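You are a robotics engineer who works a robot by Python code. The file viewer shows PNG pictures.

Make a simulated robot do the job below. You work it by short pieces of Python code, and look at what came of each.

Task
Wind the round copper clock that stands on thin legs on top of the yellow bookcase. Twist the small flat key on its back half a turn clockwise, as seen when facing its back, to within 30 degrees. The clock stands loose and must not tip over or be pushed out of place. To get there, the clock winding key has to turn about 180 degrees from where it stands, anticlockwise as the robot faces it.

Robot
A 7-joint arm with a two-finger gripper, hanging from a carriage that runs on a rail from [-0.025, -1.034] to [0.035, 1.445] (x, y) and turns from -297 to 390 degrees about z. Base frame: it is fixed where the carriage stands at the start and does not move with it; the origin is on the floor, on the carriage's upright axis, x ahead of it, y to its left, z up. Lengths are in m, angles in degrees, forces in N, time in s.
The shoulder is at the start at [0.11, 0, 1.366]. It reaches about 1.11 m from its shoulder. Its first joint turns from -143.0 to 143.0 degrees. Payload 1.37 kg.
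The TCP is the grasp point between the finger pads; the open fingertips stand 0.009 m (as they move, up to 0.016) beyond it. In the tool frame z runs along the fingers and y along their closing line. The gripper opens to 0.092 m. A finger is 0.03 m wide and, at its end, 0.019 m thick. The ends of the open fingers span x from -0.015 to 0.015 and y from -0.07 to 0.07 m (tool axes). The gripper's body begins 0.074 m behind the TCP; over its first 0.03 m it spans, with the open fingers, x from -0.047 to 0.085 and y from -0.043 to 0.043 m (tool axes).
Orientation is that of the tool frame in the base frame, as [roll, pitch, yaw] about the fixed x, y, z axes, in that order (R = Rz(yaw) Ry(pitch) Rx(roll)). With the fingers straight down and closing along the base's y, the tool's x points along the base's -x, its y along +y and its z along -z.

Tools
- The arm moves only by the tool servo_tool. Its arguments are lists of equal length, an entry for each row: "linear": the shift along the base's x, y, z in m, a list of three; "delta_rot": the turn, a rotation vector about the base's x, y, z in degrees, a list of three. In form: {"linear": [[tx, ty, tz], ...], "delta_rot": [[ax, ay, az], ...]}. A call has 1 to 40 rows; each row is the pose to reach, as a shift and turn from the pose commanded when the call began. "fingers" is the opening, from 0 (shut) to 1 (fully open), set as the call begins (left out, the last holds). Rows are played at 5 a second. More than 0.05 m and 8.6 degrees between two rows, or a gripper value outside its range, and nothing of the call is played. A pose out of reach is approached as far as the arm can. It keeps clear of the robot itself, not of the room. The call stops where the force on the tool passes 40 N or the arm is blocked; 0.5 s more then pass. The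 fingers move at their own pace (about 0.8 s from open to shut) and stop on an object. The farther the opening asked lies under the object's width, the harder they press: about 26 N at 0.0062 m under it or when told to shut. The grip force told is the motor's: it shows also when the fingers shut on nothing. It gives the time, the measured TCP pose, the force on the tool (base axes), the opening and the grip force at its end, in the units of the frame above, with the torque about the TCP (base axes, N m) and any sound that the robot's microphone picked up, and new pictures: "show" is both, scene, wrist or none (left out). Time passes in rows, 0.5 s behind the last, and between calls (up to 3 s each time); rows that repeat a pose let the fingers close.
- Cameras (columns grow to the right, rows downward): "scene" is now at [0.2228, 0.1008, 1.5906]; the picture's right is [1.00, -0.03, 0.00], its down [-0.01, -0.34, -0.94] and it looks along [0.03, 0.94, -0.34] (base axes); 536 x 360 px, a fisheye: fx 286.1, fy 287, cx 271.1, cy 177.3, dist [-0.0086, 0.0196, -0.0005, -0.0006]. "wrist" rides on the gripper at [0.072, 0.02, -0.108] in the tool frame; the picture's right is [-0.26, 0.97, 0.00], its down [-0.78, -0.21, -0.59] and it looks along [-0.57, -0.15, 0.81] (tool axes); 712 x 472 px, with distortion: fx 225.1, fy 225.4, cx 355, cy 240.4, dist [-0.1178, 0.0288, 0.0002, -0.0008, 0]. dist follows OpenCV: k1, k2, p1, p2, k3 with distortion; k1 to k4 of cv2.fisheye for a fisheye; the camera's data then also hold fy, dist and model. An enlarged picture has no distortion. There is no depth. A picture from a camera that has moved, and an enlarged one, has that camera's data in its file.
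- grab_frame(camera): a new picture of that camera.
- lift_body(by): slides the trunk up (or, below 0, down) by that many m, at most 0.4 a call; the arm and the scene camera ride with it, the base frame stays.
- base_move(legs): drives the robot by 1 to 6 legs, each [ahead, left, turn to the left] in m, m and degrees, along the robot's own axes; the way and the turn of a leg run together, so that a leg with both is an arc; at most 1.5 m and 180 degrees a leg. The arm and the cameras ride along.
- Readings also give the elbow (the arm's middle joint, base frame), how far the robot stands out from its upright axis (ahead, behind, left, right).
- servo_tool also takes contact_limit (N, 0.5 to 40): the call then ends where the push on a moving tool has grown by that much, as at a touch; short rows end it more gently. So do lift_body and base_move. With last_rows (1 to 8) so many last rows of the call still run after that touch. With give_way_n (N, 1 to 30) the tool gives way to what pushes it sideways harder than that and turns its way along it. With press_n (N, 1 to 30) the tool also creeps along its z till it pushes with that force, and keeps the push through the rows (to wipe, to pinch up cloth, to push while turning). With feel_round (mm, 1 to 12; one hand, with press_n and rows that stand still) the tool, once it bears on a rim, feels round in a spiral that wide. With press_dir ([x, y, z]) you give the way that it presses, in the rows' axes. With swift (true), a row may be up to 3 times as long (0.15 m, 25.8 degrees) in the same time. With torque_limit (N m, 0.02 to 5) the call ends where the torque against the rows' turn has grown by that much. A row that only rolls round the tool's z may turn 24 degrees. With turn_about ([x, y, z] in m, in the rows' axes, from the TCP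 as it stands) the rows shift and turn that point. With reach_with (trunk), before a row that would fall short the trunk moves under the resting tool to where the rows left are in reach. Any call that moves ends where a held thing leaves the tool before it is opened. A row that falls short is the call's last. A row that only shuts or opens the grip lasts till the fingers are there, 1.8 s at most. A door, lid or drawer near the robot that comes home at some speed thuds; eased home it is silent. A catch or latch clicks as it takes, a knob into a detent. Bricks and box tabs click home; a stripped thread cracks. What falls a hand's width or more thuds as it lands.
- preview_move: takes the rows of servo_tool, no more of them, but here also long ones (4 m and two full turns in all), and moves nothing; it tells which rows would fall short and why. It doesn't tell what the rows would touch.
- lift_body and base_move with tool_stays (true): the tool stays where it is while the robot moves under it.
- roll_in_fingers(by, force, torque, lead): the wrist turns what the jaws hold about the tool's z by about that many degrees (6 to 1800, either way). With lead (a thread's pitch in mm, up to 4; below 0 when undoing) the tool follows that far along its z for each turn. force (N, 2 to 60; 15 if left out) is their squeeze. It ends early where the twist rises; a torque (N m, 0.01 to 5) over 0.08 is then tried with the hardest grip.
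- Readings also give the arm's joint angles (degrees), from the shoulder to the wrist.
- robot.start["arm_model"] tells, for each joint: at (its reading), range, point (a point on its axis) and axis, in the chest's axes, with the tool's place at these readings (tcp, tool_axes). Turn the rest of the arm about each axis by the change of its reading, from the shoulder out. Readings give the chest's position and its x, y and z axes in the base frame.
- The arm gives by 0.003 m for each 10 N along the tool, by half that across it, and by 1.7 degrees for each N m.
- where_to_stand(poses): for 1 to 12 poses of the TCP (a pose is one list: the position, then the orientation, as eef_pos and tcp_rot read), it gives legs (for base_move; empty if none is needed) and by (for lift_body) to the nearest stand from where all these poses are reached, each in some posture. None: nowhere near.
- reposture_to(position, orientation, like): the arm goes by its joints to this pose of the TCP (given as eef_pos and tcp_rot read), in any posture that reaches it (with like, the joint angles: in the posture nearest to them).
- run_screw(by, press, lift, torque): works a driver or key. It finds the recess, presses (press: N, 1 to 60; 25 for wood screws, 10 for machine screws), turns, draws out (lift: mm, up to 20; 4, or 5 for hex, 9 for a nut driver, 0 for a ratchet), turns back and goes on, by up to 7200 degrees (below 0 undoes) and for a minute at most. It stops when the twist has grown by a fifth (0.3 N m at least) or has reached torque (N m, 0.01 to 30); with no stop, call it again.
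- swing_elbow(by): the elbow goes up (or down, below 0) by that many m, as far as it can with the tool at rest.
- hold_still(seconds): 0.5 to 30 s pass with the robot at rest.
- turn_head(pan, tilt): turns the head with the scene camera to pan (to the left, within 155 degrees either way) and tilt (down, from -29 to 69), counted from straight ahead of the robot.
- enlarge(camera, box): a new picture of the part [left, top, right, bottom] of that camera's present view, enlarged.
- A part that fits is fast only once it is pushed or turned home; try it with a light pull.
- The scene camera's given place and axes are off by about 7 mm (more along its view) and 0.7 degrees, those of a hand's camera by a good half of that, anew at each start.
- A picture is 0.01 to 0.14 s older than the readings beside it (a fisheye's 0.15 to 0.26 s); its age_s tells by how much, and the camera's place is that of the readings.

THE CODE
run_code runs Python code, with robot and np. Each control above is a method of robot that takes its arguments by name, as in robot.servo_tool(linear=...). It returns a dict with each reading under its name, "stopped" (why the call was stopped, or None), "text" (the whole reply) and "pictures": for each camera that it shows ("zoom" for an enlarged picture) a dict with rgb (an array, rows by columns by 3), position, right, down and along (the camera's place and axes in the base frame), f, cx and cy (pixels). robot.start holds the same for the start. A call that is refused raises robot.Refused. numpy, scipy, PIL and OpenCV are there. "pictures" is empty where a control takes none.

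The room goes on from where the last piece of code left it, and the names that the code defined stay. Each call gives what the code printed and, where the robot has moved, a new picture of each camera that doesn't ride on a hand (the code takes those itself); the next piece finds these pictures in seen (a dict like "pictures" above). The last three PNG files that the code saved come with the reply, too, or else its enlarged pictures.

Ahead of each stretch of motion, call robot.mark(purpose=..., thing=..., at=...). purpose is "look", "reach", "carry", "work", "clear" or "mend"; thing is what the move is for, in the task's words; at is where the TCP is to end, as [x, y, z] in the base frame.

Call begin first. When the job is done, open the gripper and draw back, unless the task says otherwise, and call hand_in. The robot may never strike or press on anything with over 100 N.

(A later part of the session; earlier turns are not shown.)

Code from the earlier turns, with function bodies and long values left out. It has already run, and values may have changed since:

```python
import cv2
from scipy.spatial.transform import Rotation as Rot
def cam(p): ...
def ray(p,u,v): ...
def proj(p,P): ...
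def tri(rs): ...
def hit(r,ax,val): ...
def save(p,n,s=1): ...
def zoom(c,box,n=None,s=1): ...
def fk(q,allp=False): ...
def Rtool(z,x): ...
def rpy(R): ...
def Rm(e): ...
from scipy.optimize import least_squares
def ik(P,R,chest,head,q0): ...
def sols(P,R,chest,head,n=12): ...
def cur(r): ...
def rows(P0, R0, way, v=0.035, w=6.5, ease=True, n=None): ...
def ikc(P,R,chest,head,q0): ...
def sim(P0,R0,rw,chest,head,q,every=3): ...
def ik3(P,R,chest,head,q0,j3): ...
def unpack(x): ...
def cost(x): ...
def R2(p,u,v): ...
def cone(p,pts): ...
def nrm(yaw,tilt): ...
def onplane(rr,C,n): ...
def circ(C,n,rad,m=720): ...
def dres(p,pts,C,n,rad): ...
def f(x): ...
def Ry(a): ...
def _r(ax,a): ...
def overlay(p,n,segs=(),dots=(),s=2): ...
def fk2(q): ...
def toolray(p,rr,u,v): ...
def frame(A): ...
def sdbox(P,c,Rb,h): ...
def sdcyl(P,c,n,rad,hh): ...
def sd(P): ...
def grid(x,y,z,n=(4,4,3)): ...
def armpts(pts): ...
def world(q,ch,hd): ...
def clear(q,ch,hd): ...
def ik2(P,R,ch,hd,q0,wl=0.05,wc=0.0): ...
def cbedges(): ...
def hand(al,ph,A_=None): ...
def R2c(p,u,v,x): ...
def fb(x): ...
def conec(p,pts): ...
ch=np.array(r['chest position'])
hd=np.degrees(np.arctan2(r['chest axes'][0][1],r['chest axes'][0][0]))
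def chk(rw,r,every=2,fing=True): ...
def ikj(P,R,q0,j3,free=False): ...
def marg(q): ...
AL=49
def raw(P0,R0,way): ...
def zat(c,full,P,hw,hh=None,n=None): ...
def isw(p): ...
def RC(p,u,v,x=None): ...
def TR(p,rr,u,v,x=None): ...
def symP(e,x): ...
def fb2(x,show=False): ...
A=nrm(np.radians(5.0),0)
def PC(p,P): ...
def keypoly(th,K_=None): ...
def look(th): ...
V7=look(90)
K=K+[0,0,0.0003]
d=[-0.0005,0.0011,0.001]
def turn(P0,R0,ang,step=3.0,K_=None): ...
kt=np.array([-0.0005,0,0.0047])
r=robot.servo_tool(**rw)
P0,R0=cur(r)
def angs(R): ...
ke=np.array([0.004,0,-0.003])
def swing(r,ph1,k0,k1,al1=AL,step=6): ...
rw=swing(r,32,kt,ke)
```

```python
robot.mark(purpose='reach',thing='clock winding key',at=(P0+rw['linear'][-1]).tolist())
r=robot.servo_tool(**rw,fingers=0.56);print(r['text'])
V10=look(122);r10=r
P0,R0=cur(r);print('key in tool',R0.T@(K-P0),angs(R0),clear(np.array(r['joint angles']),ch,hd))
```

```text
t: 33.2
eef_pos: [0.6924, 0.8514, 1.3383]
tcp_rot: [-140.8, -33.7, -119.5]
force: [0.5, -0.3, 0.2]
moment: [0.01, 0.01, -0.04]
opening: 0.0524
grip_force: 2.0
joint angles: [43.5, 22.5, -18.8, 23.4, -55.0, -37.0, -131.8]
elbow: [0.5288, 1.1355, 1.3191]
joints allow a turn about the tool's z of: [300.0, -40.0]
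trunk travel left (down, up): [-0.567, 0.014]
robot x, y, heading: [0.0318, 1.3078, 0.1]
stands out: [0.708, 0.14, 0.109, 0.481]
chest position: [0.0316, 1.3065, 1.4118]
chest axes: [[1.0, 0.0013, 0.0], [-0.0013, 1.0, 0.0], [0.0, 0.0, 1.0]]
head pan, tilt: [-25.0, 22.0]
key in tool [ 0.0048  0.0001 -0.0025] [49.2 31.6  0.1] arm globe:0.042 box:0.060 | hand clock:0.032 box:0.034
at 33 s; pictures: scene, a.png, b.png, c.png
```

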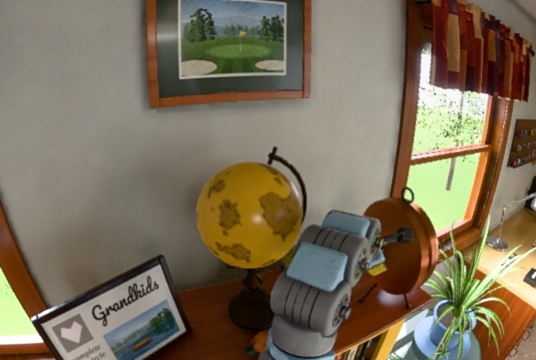

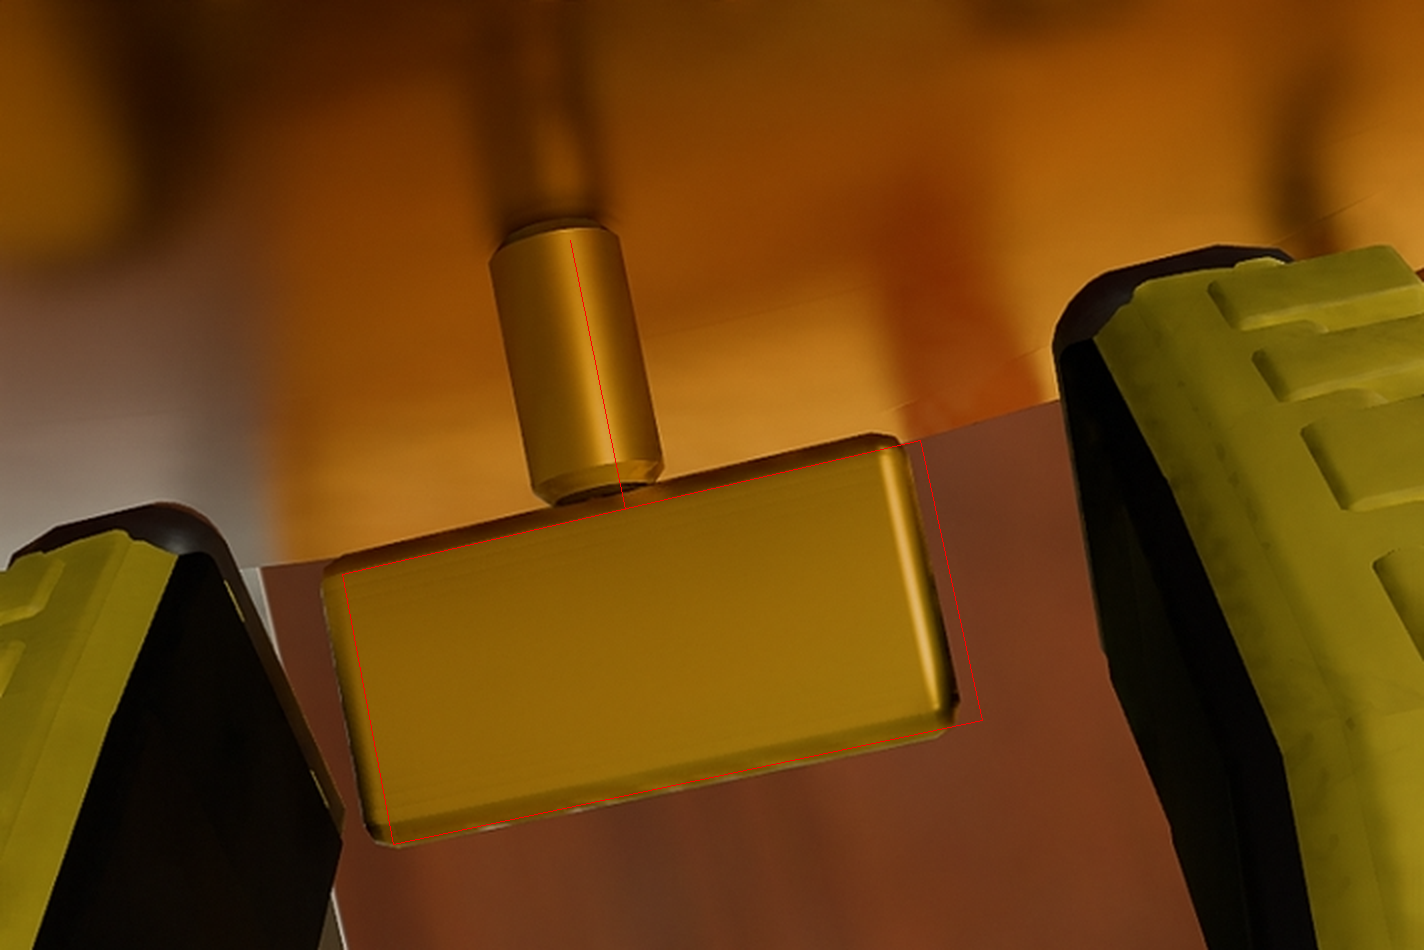

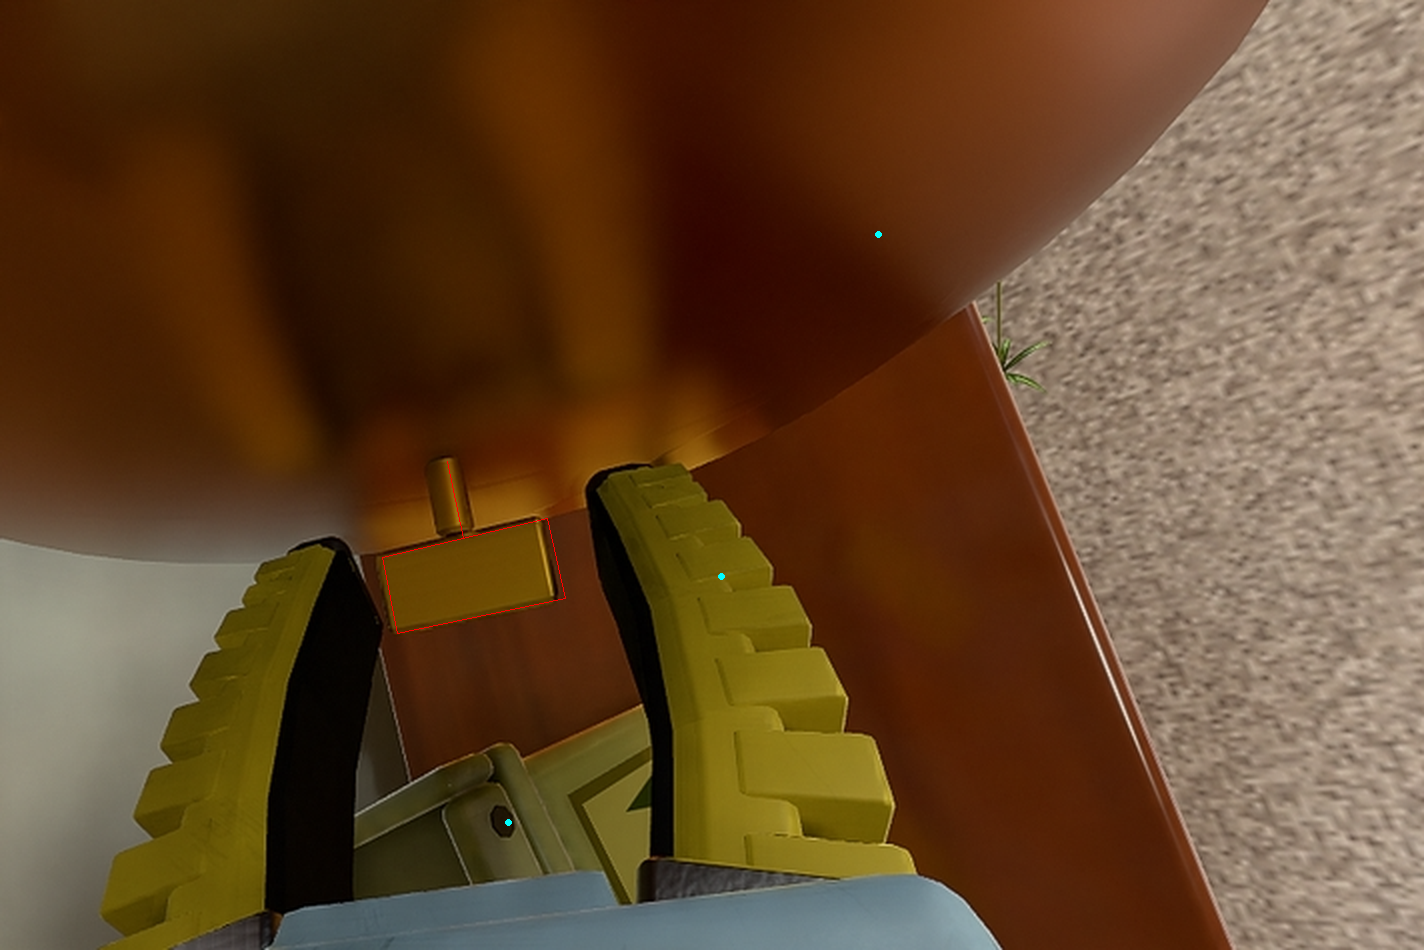

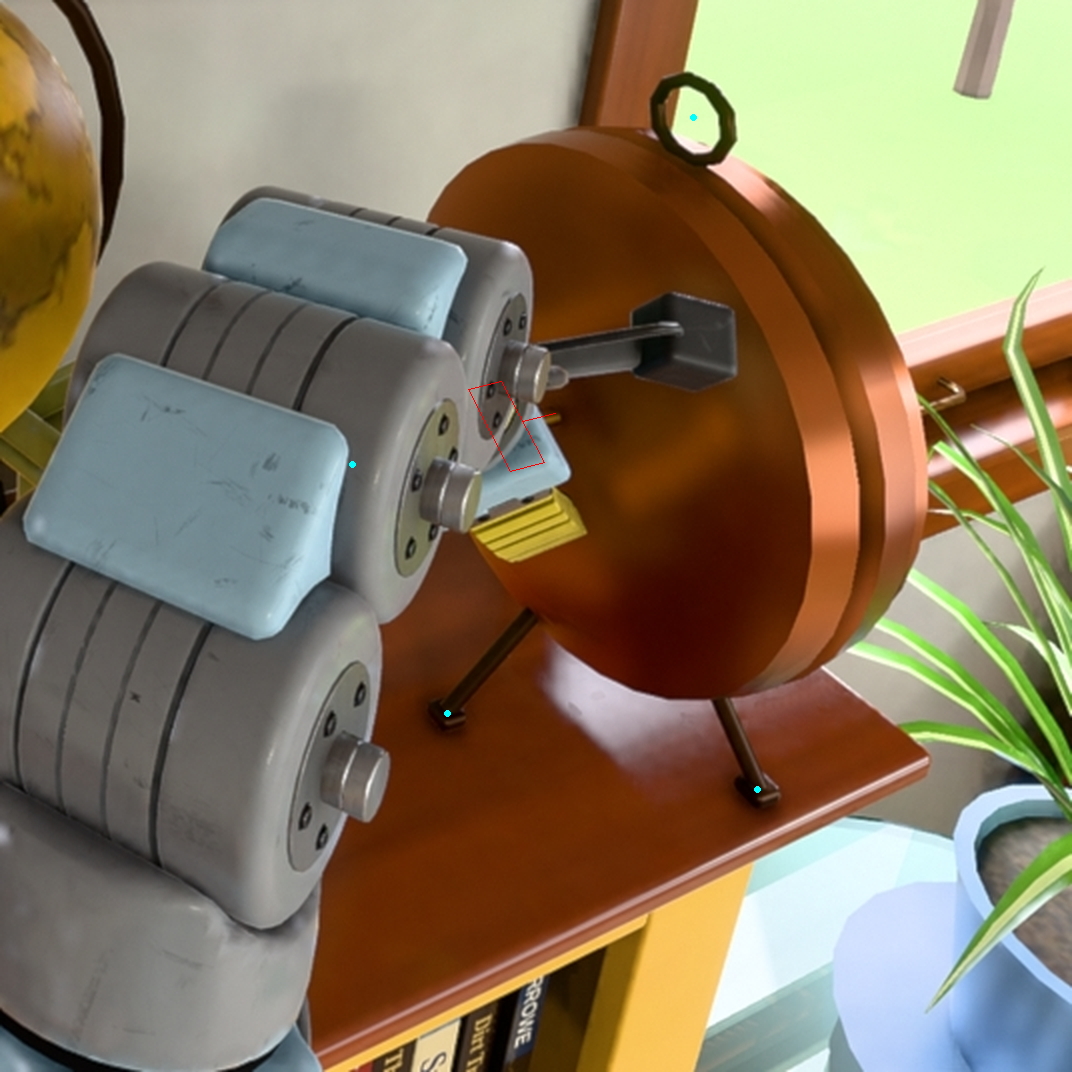

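```python
p=V10[0]
print('tips',hit(TR(p,r,178,553),0,0.013),hit(TR(p,r,1093,338),0,0.013))
At=R0.T@A;nt=np.cross(At,[0,1,0])
for dz in (0,0.002):
    c=np.array([0.0045,0,-0.003])+nt*dz
    l=onplane(TR(p,r,343,705),c,nt);rr=onplane(TR(p,r,934,580),c,nt);print(nt,l,rr,(l+rr)/2,rr-l,onplane(TR(p,r,577,360),c,nt))
```

```text
tips [ 0.013  -0.0283  0.0069] [0.013  0.0287 0.0068]
[ 0.6534  0.     -0.757 ] [ 0.0053 -0.019  -0.0023] [ 0.0051  0.0168 -0.0025] [ 0.0052 -0.0011 -0.0024] [-0.0002  0.0359 -0.0002] [ 0.0184 -0.001   0.009 ]
[ 0.6534  0.     -0.757 ] [ 0.0064 -0.0184 -0.004 ] [ 0.0062  0.0168 -0.0042] [ 0.0063 -0.0008 -0.0041] [-0.0002  0.0353 -0.0002] [ 0.0192 -0.0007  0.0071]
at 33 s; pictures: none, as the robot has not moved
```

```python
d=(R0[:,1]*-0.0011).tolist()
robot.mark(purpose='reach',thing='clock winding key',at=(P0+d).tolist())
r=robot.servo_tool(linear=[d,d],delta_rot=[[0,0,0]]*2,fingers=0.33);print(r['text'])
V11=look(122);r11=r
P0,R0=cur(r);print('key in tool',R0.T@(K-P0),angs(R0))
ke=np.array([0.005,0,-0.0027])
rw=turn(P0,R0,84,step=3.5,K_=P0+R0@ke);chk(rw,r,4)
```

```text
t: 34.1
eef_pos: [0.6929, 0.8513, 1.3386]
tcp_rot: [-140.8, -33.8, -119.5]
force: [0.9, 1.5, 0.3]
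moment: [-0.01, 0.03, 0.01]
opening: 0.0335
grip_force: 12.3
joint angles: [43.5, 22.5, -18.8, 23.4, -54.9, -37.0, -131.7]
elbow: [0.5288, 1.1355, 1.3191]
joints allow a turn about the tool's z of: [300.0, -40.0]
trunk travel left (down, up): [-0.567, 0.014]
robot x, y, heading: [0.0318, 1.3077, 0.1]
stands out: [0.7, 0.14, 0.109, 0.481]
chest position: [0.0317, 1.3065, 1.4118]
chest axes: [[1.0, 0.0012, 0.0], [-0.0012, 1.0, 0.0], [0.0, 0.0, 1.0]]
head pan, tilt: [-25.0, 22.0]
key in tool [ 0.0048  0.0007 -0.0025] [49.1 31.6  0.1]
0 [0.693 0.851 1.339] [  45.   22.  -20.   23.  -56.  -37. -131.] 0.0 arm globe:0.044 box:0.063 | hand clock:0.036 box:0.037 | fing clock:0.007
4 [0.694 0.851 1.339] [  46.   20.  -23.   26.  -56.  -33. -129.] 0.0 arm box:0.062 globe:0.064 | hand clock:0.036 box:0.037 | fing clock:0.007
8 [0.695 0.851 1.34 ] [  45.   17.  -24.   28.  -50.  -30. -125.] 0.0 arm box:0.061 clock:0.077 | hand clock:0.035 box:0.037 | fing clock:0.007
12 [0.695 0.851 1.342] [  44.   15.  -23.   29.  -41.  -26. -120.] 0.0 arm box:0.059 case:0.076 | hand clock:0.035 box:0.036 | fing clock:0.007
16 [0.695 0.851 1.343] [  44.   13.  -22.   30.  -31.  -21. -112.] 0.0 arm box:0.057 clock:0.077 | hand box:0.035 clock:0.035 | fing clock:0.007
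20 [0.695 0.851 1.344] [  45.   11.  -20.   29.  -23.  -15. -104.] 0.0 arm box:0.054 orn:0.075 | hand box:0.029 clock:0.035 | fing clock:0.007
24 [0.695 0.851 1.345] [ 47.  10. -20.  27. -19.  -9. -96.] 0.0 arm box:0.047 case:0.051 | hand box:0.022 clock:0.035 | fing clock:0.007
25 [0.695 0.851 1.345] [ 47.  10. -20.  27. -19.  -9. -95.] 0.0 arm box:0.046 case:0.047 | hand box:0.021 clock:0.035 | fing clock:0.007
every row is in reach
at 34 s; pictures: scene, a.png, b.png, c.png
```

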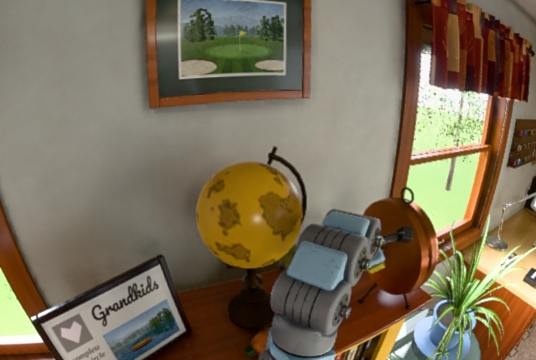

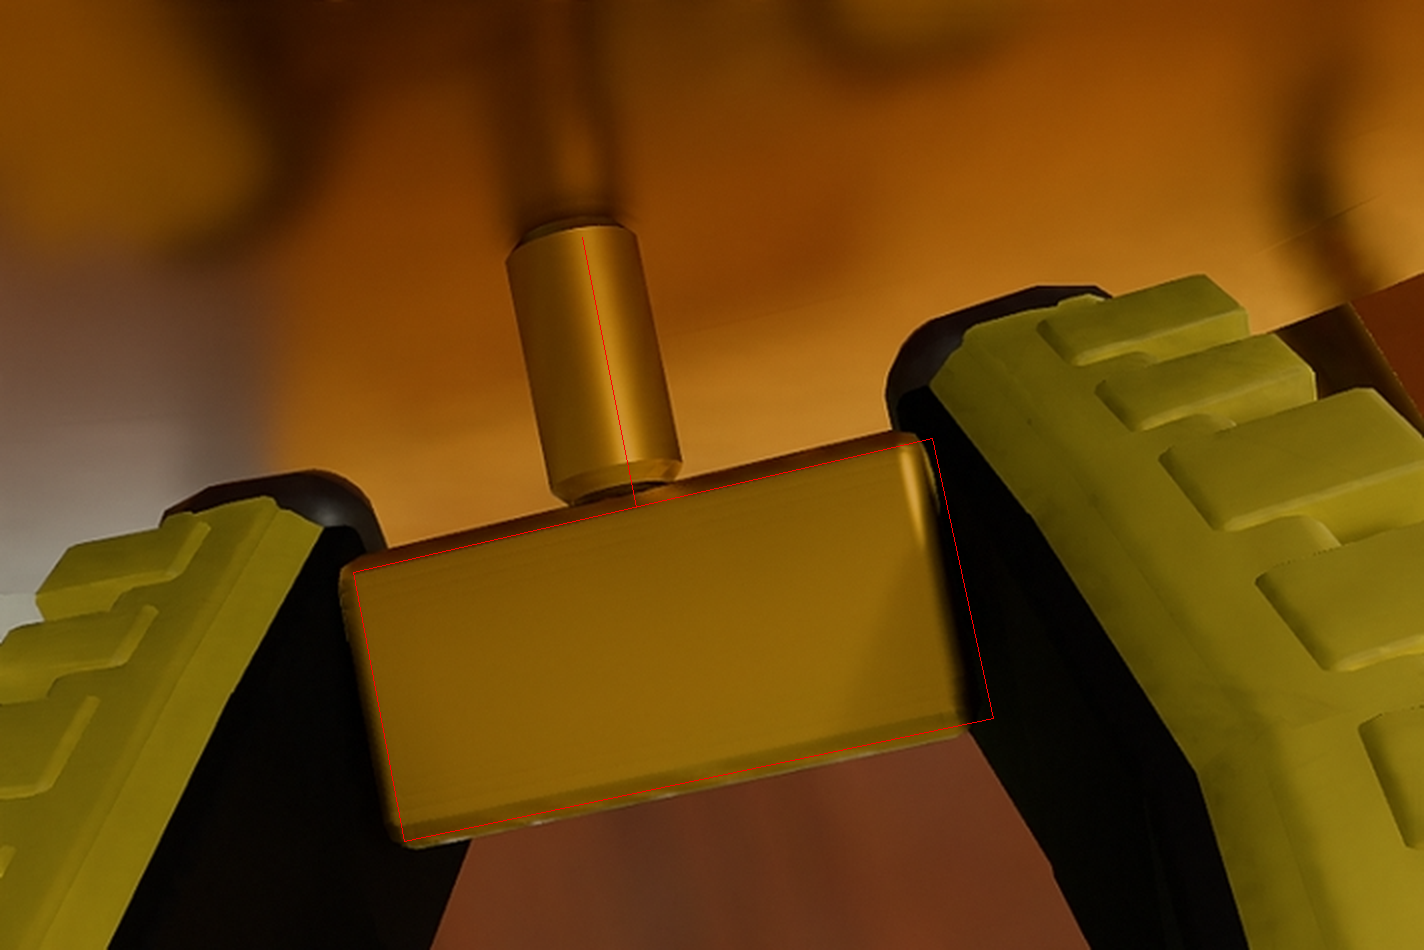

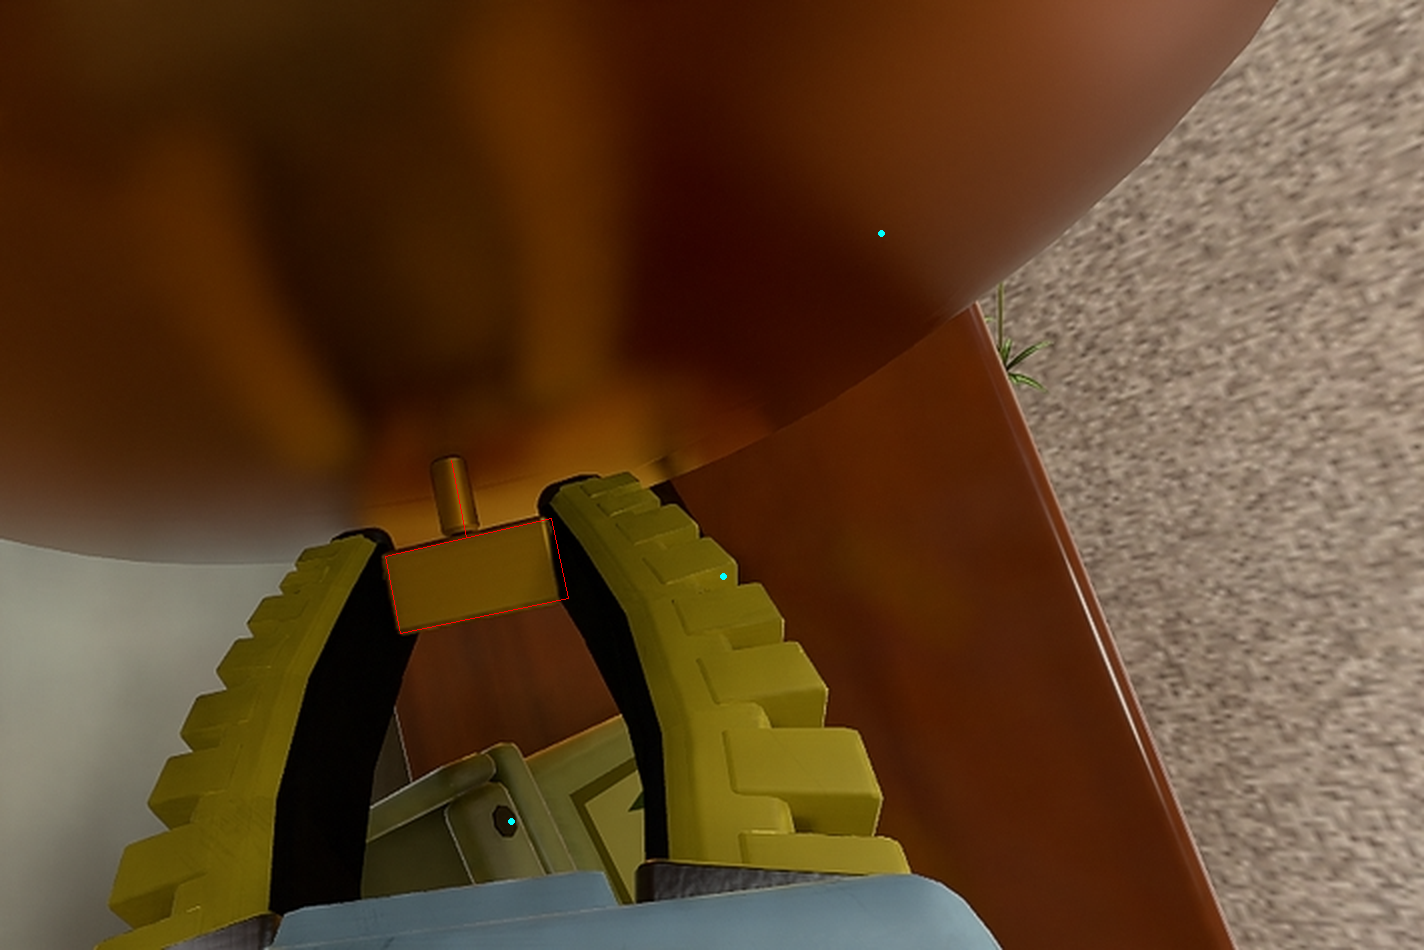

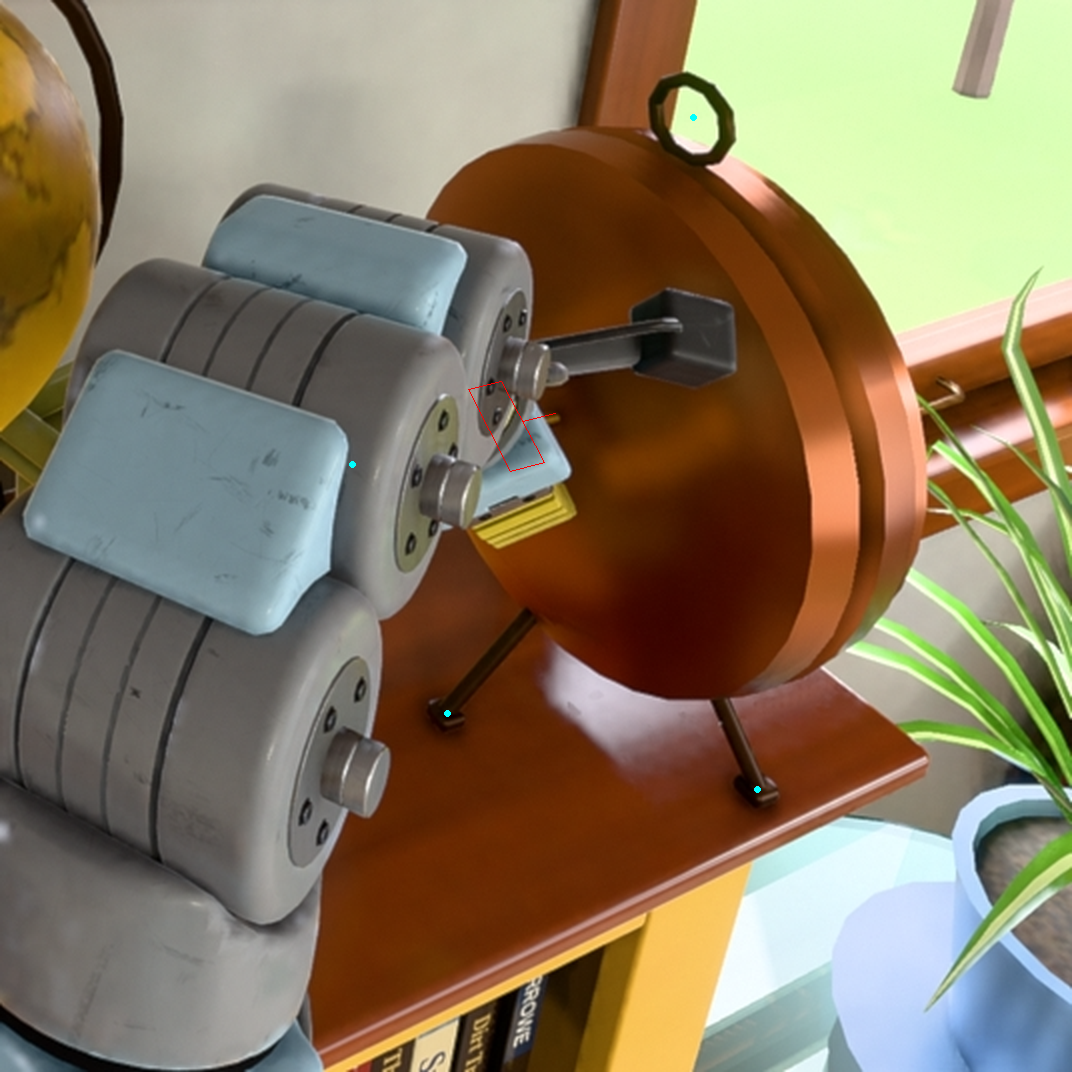

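```python
rw=turn(P0,R0,87,step=3.5,K_=P0+R0@ke)
robot.mark(purpose='work',thing='clock winding key',at=(P0+rw['linear'][-1]).tolist())
r=robot.servo_tool(**rw);print(r['text'])
V12=look(209);r12=r
P0,R0=cur(r);print('key in tool',R0.T@(K-P0),angs(R0))
```

```text
t: 39.6
eef_pos: [0.694, 0.8503, 1.3467]
tcp_rot: [-76.1, 11.9, -134.2]
force: [0.9, 0.3, 2.4]
moment: [-0.04, 0.03, 0.0]
opening: 0.0317
grip_force: 4.1
joint angles: [51.5, 9.7, -28.4, 27.2, -20.0, -10.8, -114.7]
elbow: [0.4546, 1.2018, 1.1559]
joints allow a turn about the tool's z of: [300.0, -150.0]
trunk travel left (down, up): [-0.567, 0.014]
robot x, y, heading: [0.0318, 1.3077, 0.1]
stands out: [0.694, 0.14, 0.109, 0.48]
chest position: [0.0318, 1.3065, 1.4106]
chest axes: [[1.0, 0.0011, 0.0002], [-0.0011, 1.0, -0.0002], [-0.0002, 0.0002, 1.0]]
head pan, tilt: [-25.0, 22.0]
stopped in row 24: the held thing left the tool; the commanded pose is now the measured one
key in tool [ 0.0044  0.0026 -0.0035] [ 49.3 108.1   0.2]
at 40 s; pictures: scene, a.png, b.png, c.png
```

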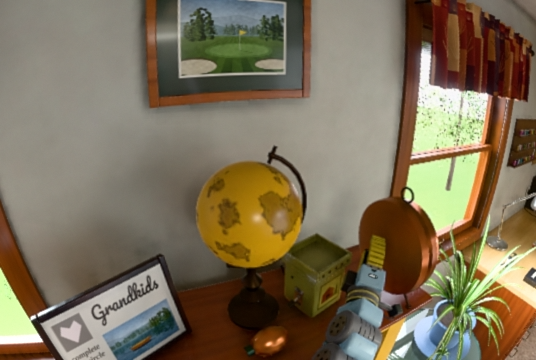

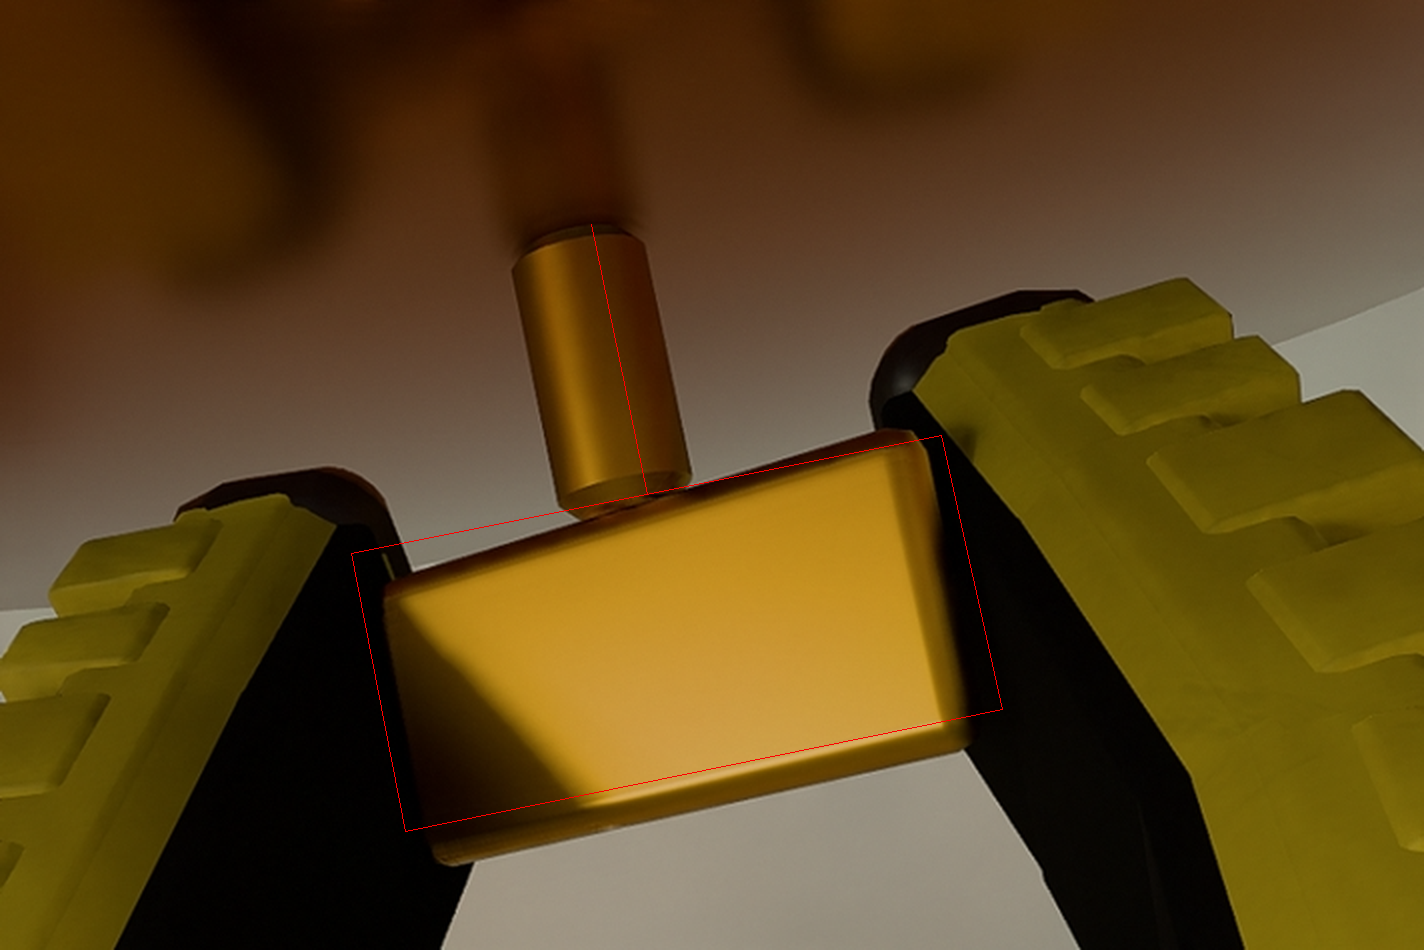

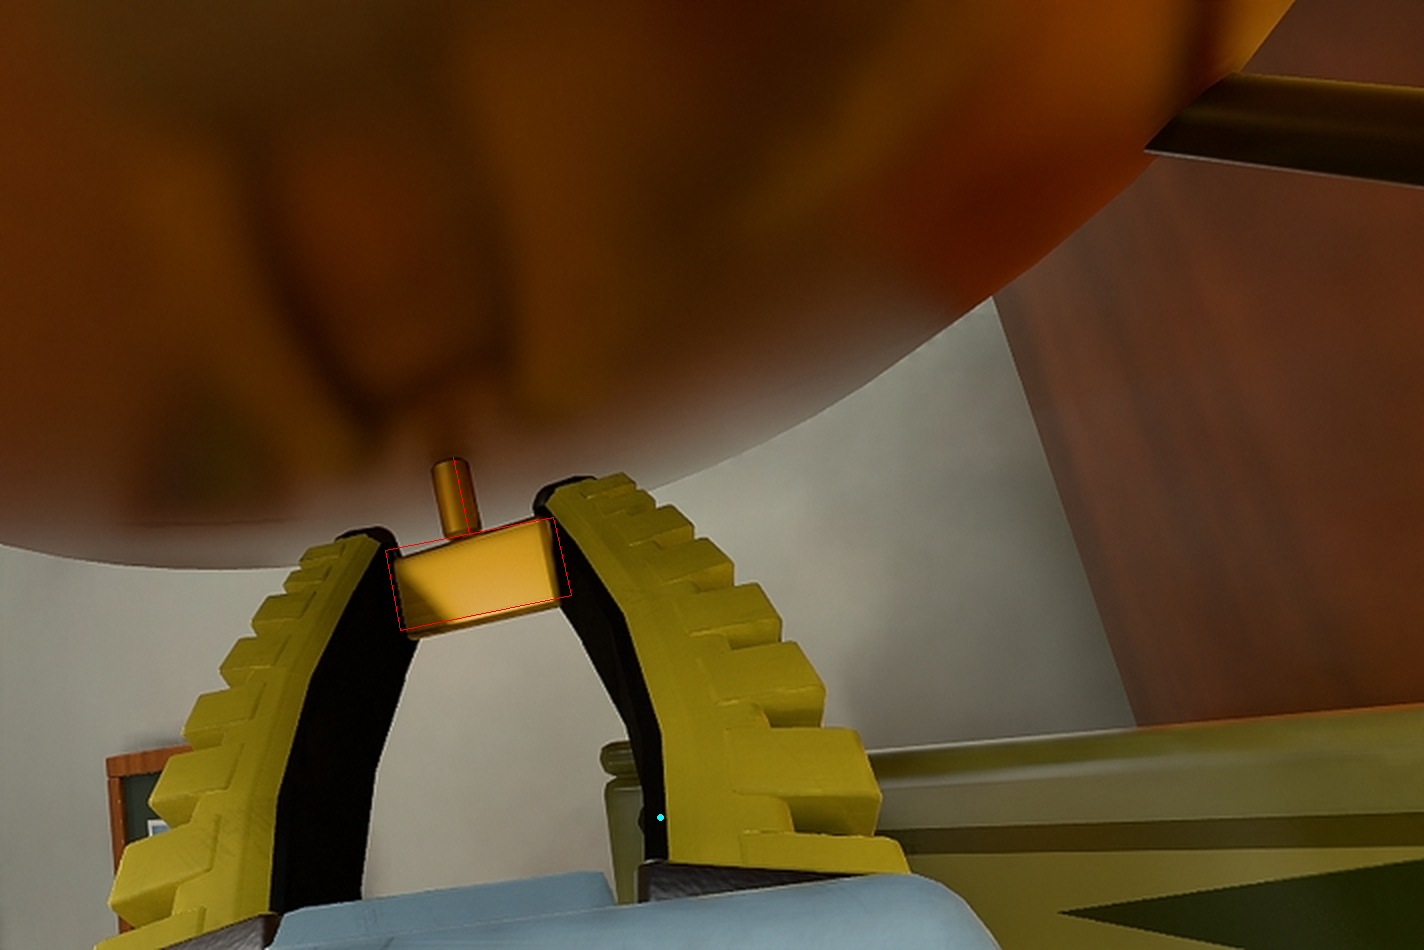

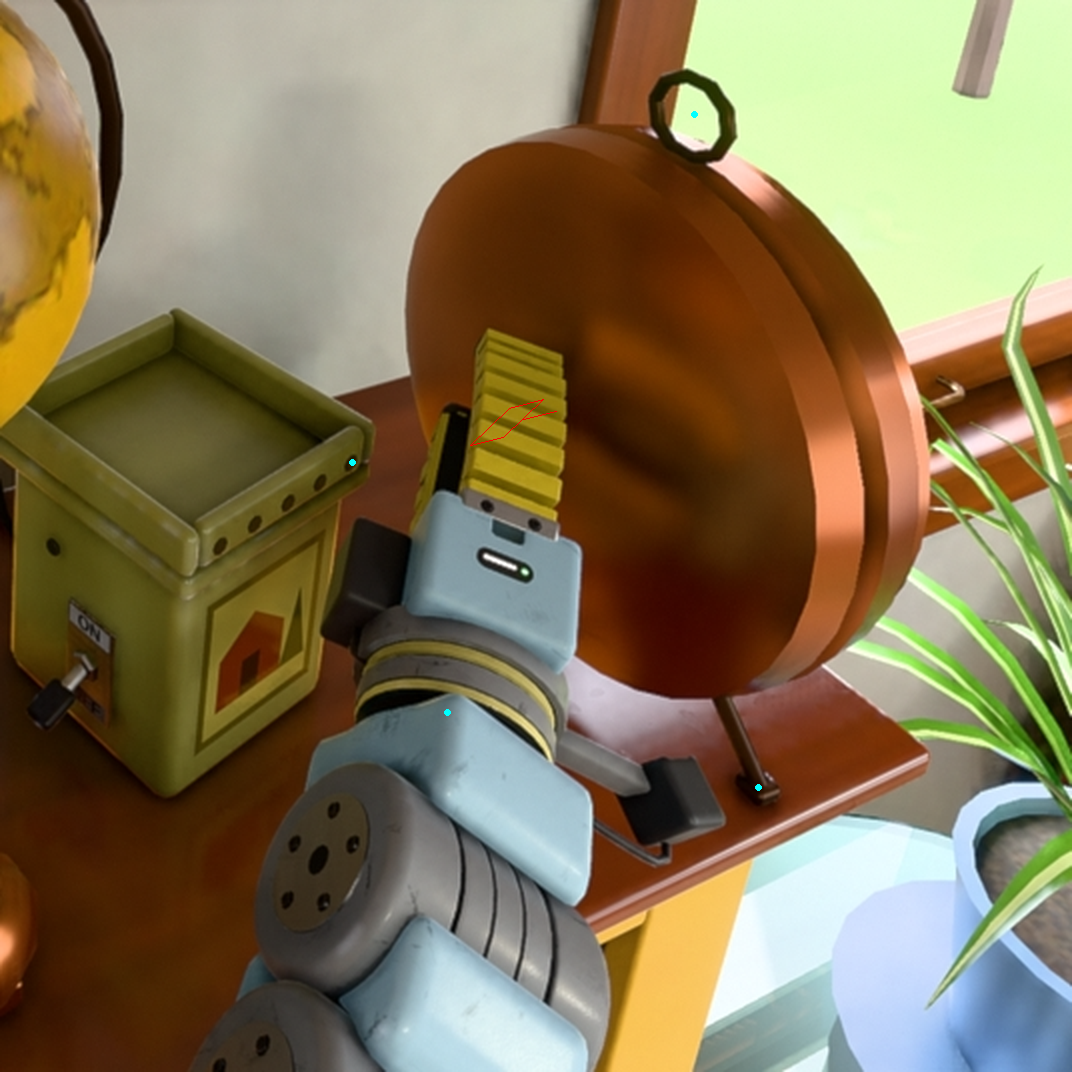

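```python
def keyhull(p,th,k,yaw=0):
    a=_r(2,yaw)@A;U,Wv=frame(a);w=np.cos(np.radians(th))*Wv+np.sin(np.radians(th))*U;n=np.cross(a,w)
    b=0.0008;P=[]
    for i in(1,-1):
        for j in (1,-1):
            for l in(1,-1):
                for e in np.eye(3): 
                    h=np.array([0.018,0.008,0.0015])-b*(1-e);P.append(k+i*h[0]*w+j*h[1]*a+l*h[2]*n)
    uv=(proj(PC(p,0),np.array(P))+.5)*2-.5
    return cv2.convexHull(uv.astype(np.float32))
def fitkey(p,pts,stem,th0):
    def f(x):
        k=K+x[1:4]/1000;H=keyhull(p,x[0],k)
        uv=(proj(PC(p,0),np.array([k-A*0.01,k-A*0.022]))+.5)*2-.5;d=uv[1]-uv[0];d/=np.linalg.norm(d);e=np.array(stem)-uv[0]
        return np.r_[[cv2.pointPolygonTest(H,(float(a),float(b)),True)/2 for a,b in pts],(d[0]*e[1]-d[1]*e[0])/1.5,x[1:4]/1.5]
    def jac(x): return np.stack([(f(x+e*0.05)-f(x-e*0.05))/0.1 for e in np.eye(4)],1)
    o=least_squares(f,[th0,0,0,0],jac=jac);return o.x.round(1),round(o.cost,1)
print(fitkey(V10[0],[(400,541),(800,447),(333,650),(353,760),(920,510),(947,640),(480,831),(860,751)],(577,360),122))
for t0 in (170,200,225): print(fitkey(V12[0],[(450,561),(830,442),(394,660),(418,780),(940,520),(962,670),(520,850),(900,764)],(601,370),t0))
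```

```text
(array([110.5,  -2.1,   0.5,   4.9]), np.float64(97.0))
(array([170.4,  -8.5,   3.3,  -2.5]), np.float64(81.4))
(array([170.4,  -8.5,   3.3,  -2.5]), np.float64(81.4))
(array([170.4,  -8.5,   3.3,  -2.5]), np.float64(81.4))
at 40 s; pictures: none, as the robot has not moved
```

```python
def keyhull(p,th,k,dm,yaw=0):
    a=_r(2,yaw)@A;U,Wv=frame(a);w=np.cos(np.radians(th))*Wv+np.sin(np.radians(th))*U;n=np.cross(a,w)
    b=0.0008;P=[]
    for i in(1,-1):
        for j in (1,-1):
            for l in(1,-1):
                for e in np.eye(3): 
                    h=np.array(dm)/2000-b*(1-e);P.append(k+i*h[0]*w+j*h[1]*a+l*h[2]*n)
    uv=(proj(PC(p,0),np.array(P))+.5)*2-.5
    return cv2.convexHull(uv.astype(np.float32))
def kres(p,pts,stem,x,dm):
    k=K+x[1:4]/1000;H=keyhull(p,x[0],k,dm)
    uv=(proj(PC(p,0),np.array([k-A*0.01,k-A*0.022]))+.5)*2-.5;d=uv[1]-uv[0];d/=np.linalg.norm(d);e=np.array(stem)-uv[0]
    return np.r_[[cv2.pointPolygonTest(H,(float(a),float(b)),True)/2 for a,b in pts],(d[0]*e[1]-d[1]*e[0])/1.5,x[1:4]/1.0]
def lsq(f,x0):
    n=len(x0);return least_squares(f,x0,jac=lambda x:np.stack([(f(x+e*0.03)-f(x-e*0.03))/0.06 for e in np.eye(n)],1))
D10=(V10[0],[(400,541),(800,447),(333,650),(353,760),(920,510),(947,640),(480,831),(860,751)],(577,360))
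D12=(V12[0],[(450,561),(830,442),(394,660),(418,780),(940,520),(962,670),(520,850),(900,764)],(601,370))
D7=(V7[0],[(583,468),(560,570),(590,710),(660,791),(700,660),(718,750),(668,540)],(594,380))
o=lsq(lambda x:np.r_[kres(*D10,x[:4],x[12:]),kres(*D12,x[4:8],x[12:]),kres(*D7,x[8:12],x[12:])],np.array([122,0,0,0,178,0,0,0,90,0,0,0,36,17,3.]))
print(o.x.round(1),o.cost);DM=o.x[12:]
```

```text
[122.5   0.4  -0.3   1.1 178.   -1.1   1.6   0.8  90.2   1.2  -0.2   0.4
  35.3  17.8   3.9] 18.03784777980209
at 40 s; pictures: none, as the robot has not moved
```

```python
K0=K.copy();K=K+np.array([0.3,0.3,0.6])/1000
k0=R0.T@(K-P0)
rw=swing(r,23,k0,kt);chk(rw,r)
```

```text
0 [0.694 0.85  1.347] [  50.   10.  -26.   28.  -20.  -11. -111.] 0.0 arm box:0.053 orn:0.065 | hand box:0.027 clock:0.034 | fing clock:0.006
2 [0.694 0.85  1.346] [  46.   11.  -22.   29.  -23.  -15. -106.] 0.0 arm box:0.056 orn:0.076 | hand box:0.030 clock:0.034 | fing clock:0.006
4 [0.693 0.851 1.345] [  43.   12.  -18.   30.  -26.  -21. -107.] 0.0 arm box:0.059 clock:0.077 | hand clock:0.035 box:0.036 | fing clock:0.006
6 [0.692 0.851 1.344] [  41.   14.  -15.   30.  -28.  -26. -110.] 0.0 arm box:0.062 clock:0.078 | hand clock:0.036 box:0.039 | fing clock:0.006
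8 [0.691 0.851 1.344] [  39.   16.  -12.   30.  -31.  -30. -114.] 0.0 arm box:0.064 case:0.075 | hand clock:0.037 box:0.041 | fing clock:0.007
10 [0.69  0.852 1.344] [  37.   18.  -11.   29.  -35.  -34. -120.] 0.0 arm box:0.067 case:0.076 | hand clock:0.038 box:0.042 | fing clock:0.007
12 [0.689 0.852 1.345] [  37.   20.  -12.   27.  -42.  -36. -126.] 0.0 arm globe:0.067 box:0.069 | hand clock:0.039 box:0.044 | fing clock:0.007
14 [0.689 0.852 1.345] [  39.   22.  -14.   25.  -49.  -38. -132.] 0.0 arm globe:0.051 box:0.071 | hand clock:0.040 box:0.045 | fing clock:0.007
16 [0.689 0.853 1.346] [  42.   24.  -17.   22.  -55.  -39. -134.] 0.0 arm globe:0.034 box:0.073 | hand clock:0.040 box:0.046 | fing clock:0.008
17 [0.689 0.853 1.347] [  44.   25.  -18.   21.  -56.  -39. -134.] 0.0 arm globe:0.031 box:0.073 | hand clock:0.040 box:0.046 | fing clock:0.008
every row is in reach
at 40 s; pictures: scene
```

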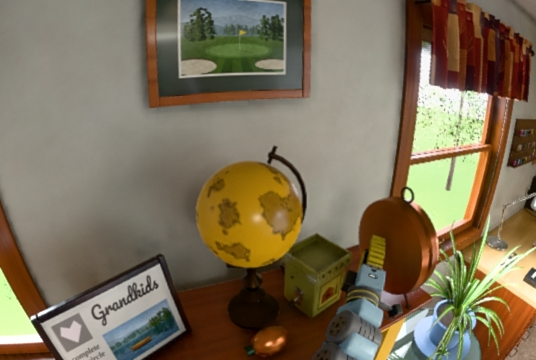

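```python
rw=swing(r,21.5,k0,kt,al1=48)
t=robot.preview_move(**rw)['text'];print(t)
if t.startswith('every'):
    robot.mark(purpose='reach',thing='clock winding key',at=(P0+rw['linear'][-1]).tolist())
    r=robot.servo_tool(**rw,fingers=0.52);print(r['text'])
    V13=look(178);r13=r
    P0,R0=cur(r);print('key in tool',R0.T@(K-P0),angs(R0),clear(np.array(r['joint angles']),ch,hd))
```

```text
every row is in reach
t: 43.9
eef_pos: [0.6887, 0.8539, 1.345]
tcp_rot: [-152.2, -38.4, -113.0]
force: [-0.1, -0.1, -0.3]
moment: [-0.01, 0.0, 0.01]
opening: 0.0483
grip_force: 2.3
joint angles: [48.2, 24.6, -22.3, 20.3, -60.6, -38.3, -133.1]
elbow: [0.5339, 1.133, 1.3465]
joints allow a turn about the tool's z of: [300.0, -50.0]
trunk travel left (down, up): [-0.567, 0.014]
robot x, y, heading: [0.0317, 1.3077, 0.1]
stands out: [0.703, 0.14, 0.109, 0.479]
chest position: [0.0316, 1.3066, 1.4108]
chest axes: [[1.0, 0.0011, -0.0001], [-0.0011, 1.0, 0.0], [0.0001, 0.0, 1.0]]
head pan, tilt: [-25.0, 22.0]
key in tool [ 0.0014 -0.0006  0.0043] [48.2 21.5 -0.1] arm globe:0.024 box:0.067 | hand clock:0.040 box:0.040
at 44 s; pictures: scene, a.png, b.png, c.png
```

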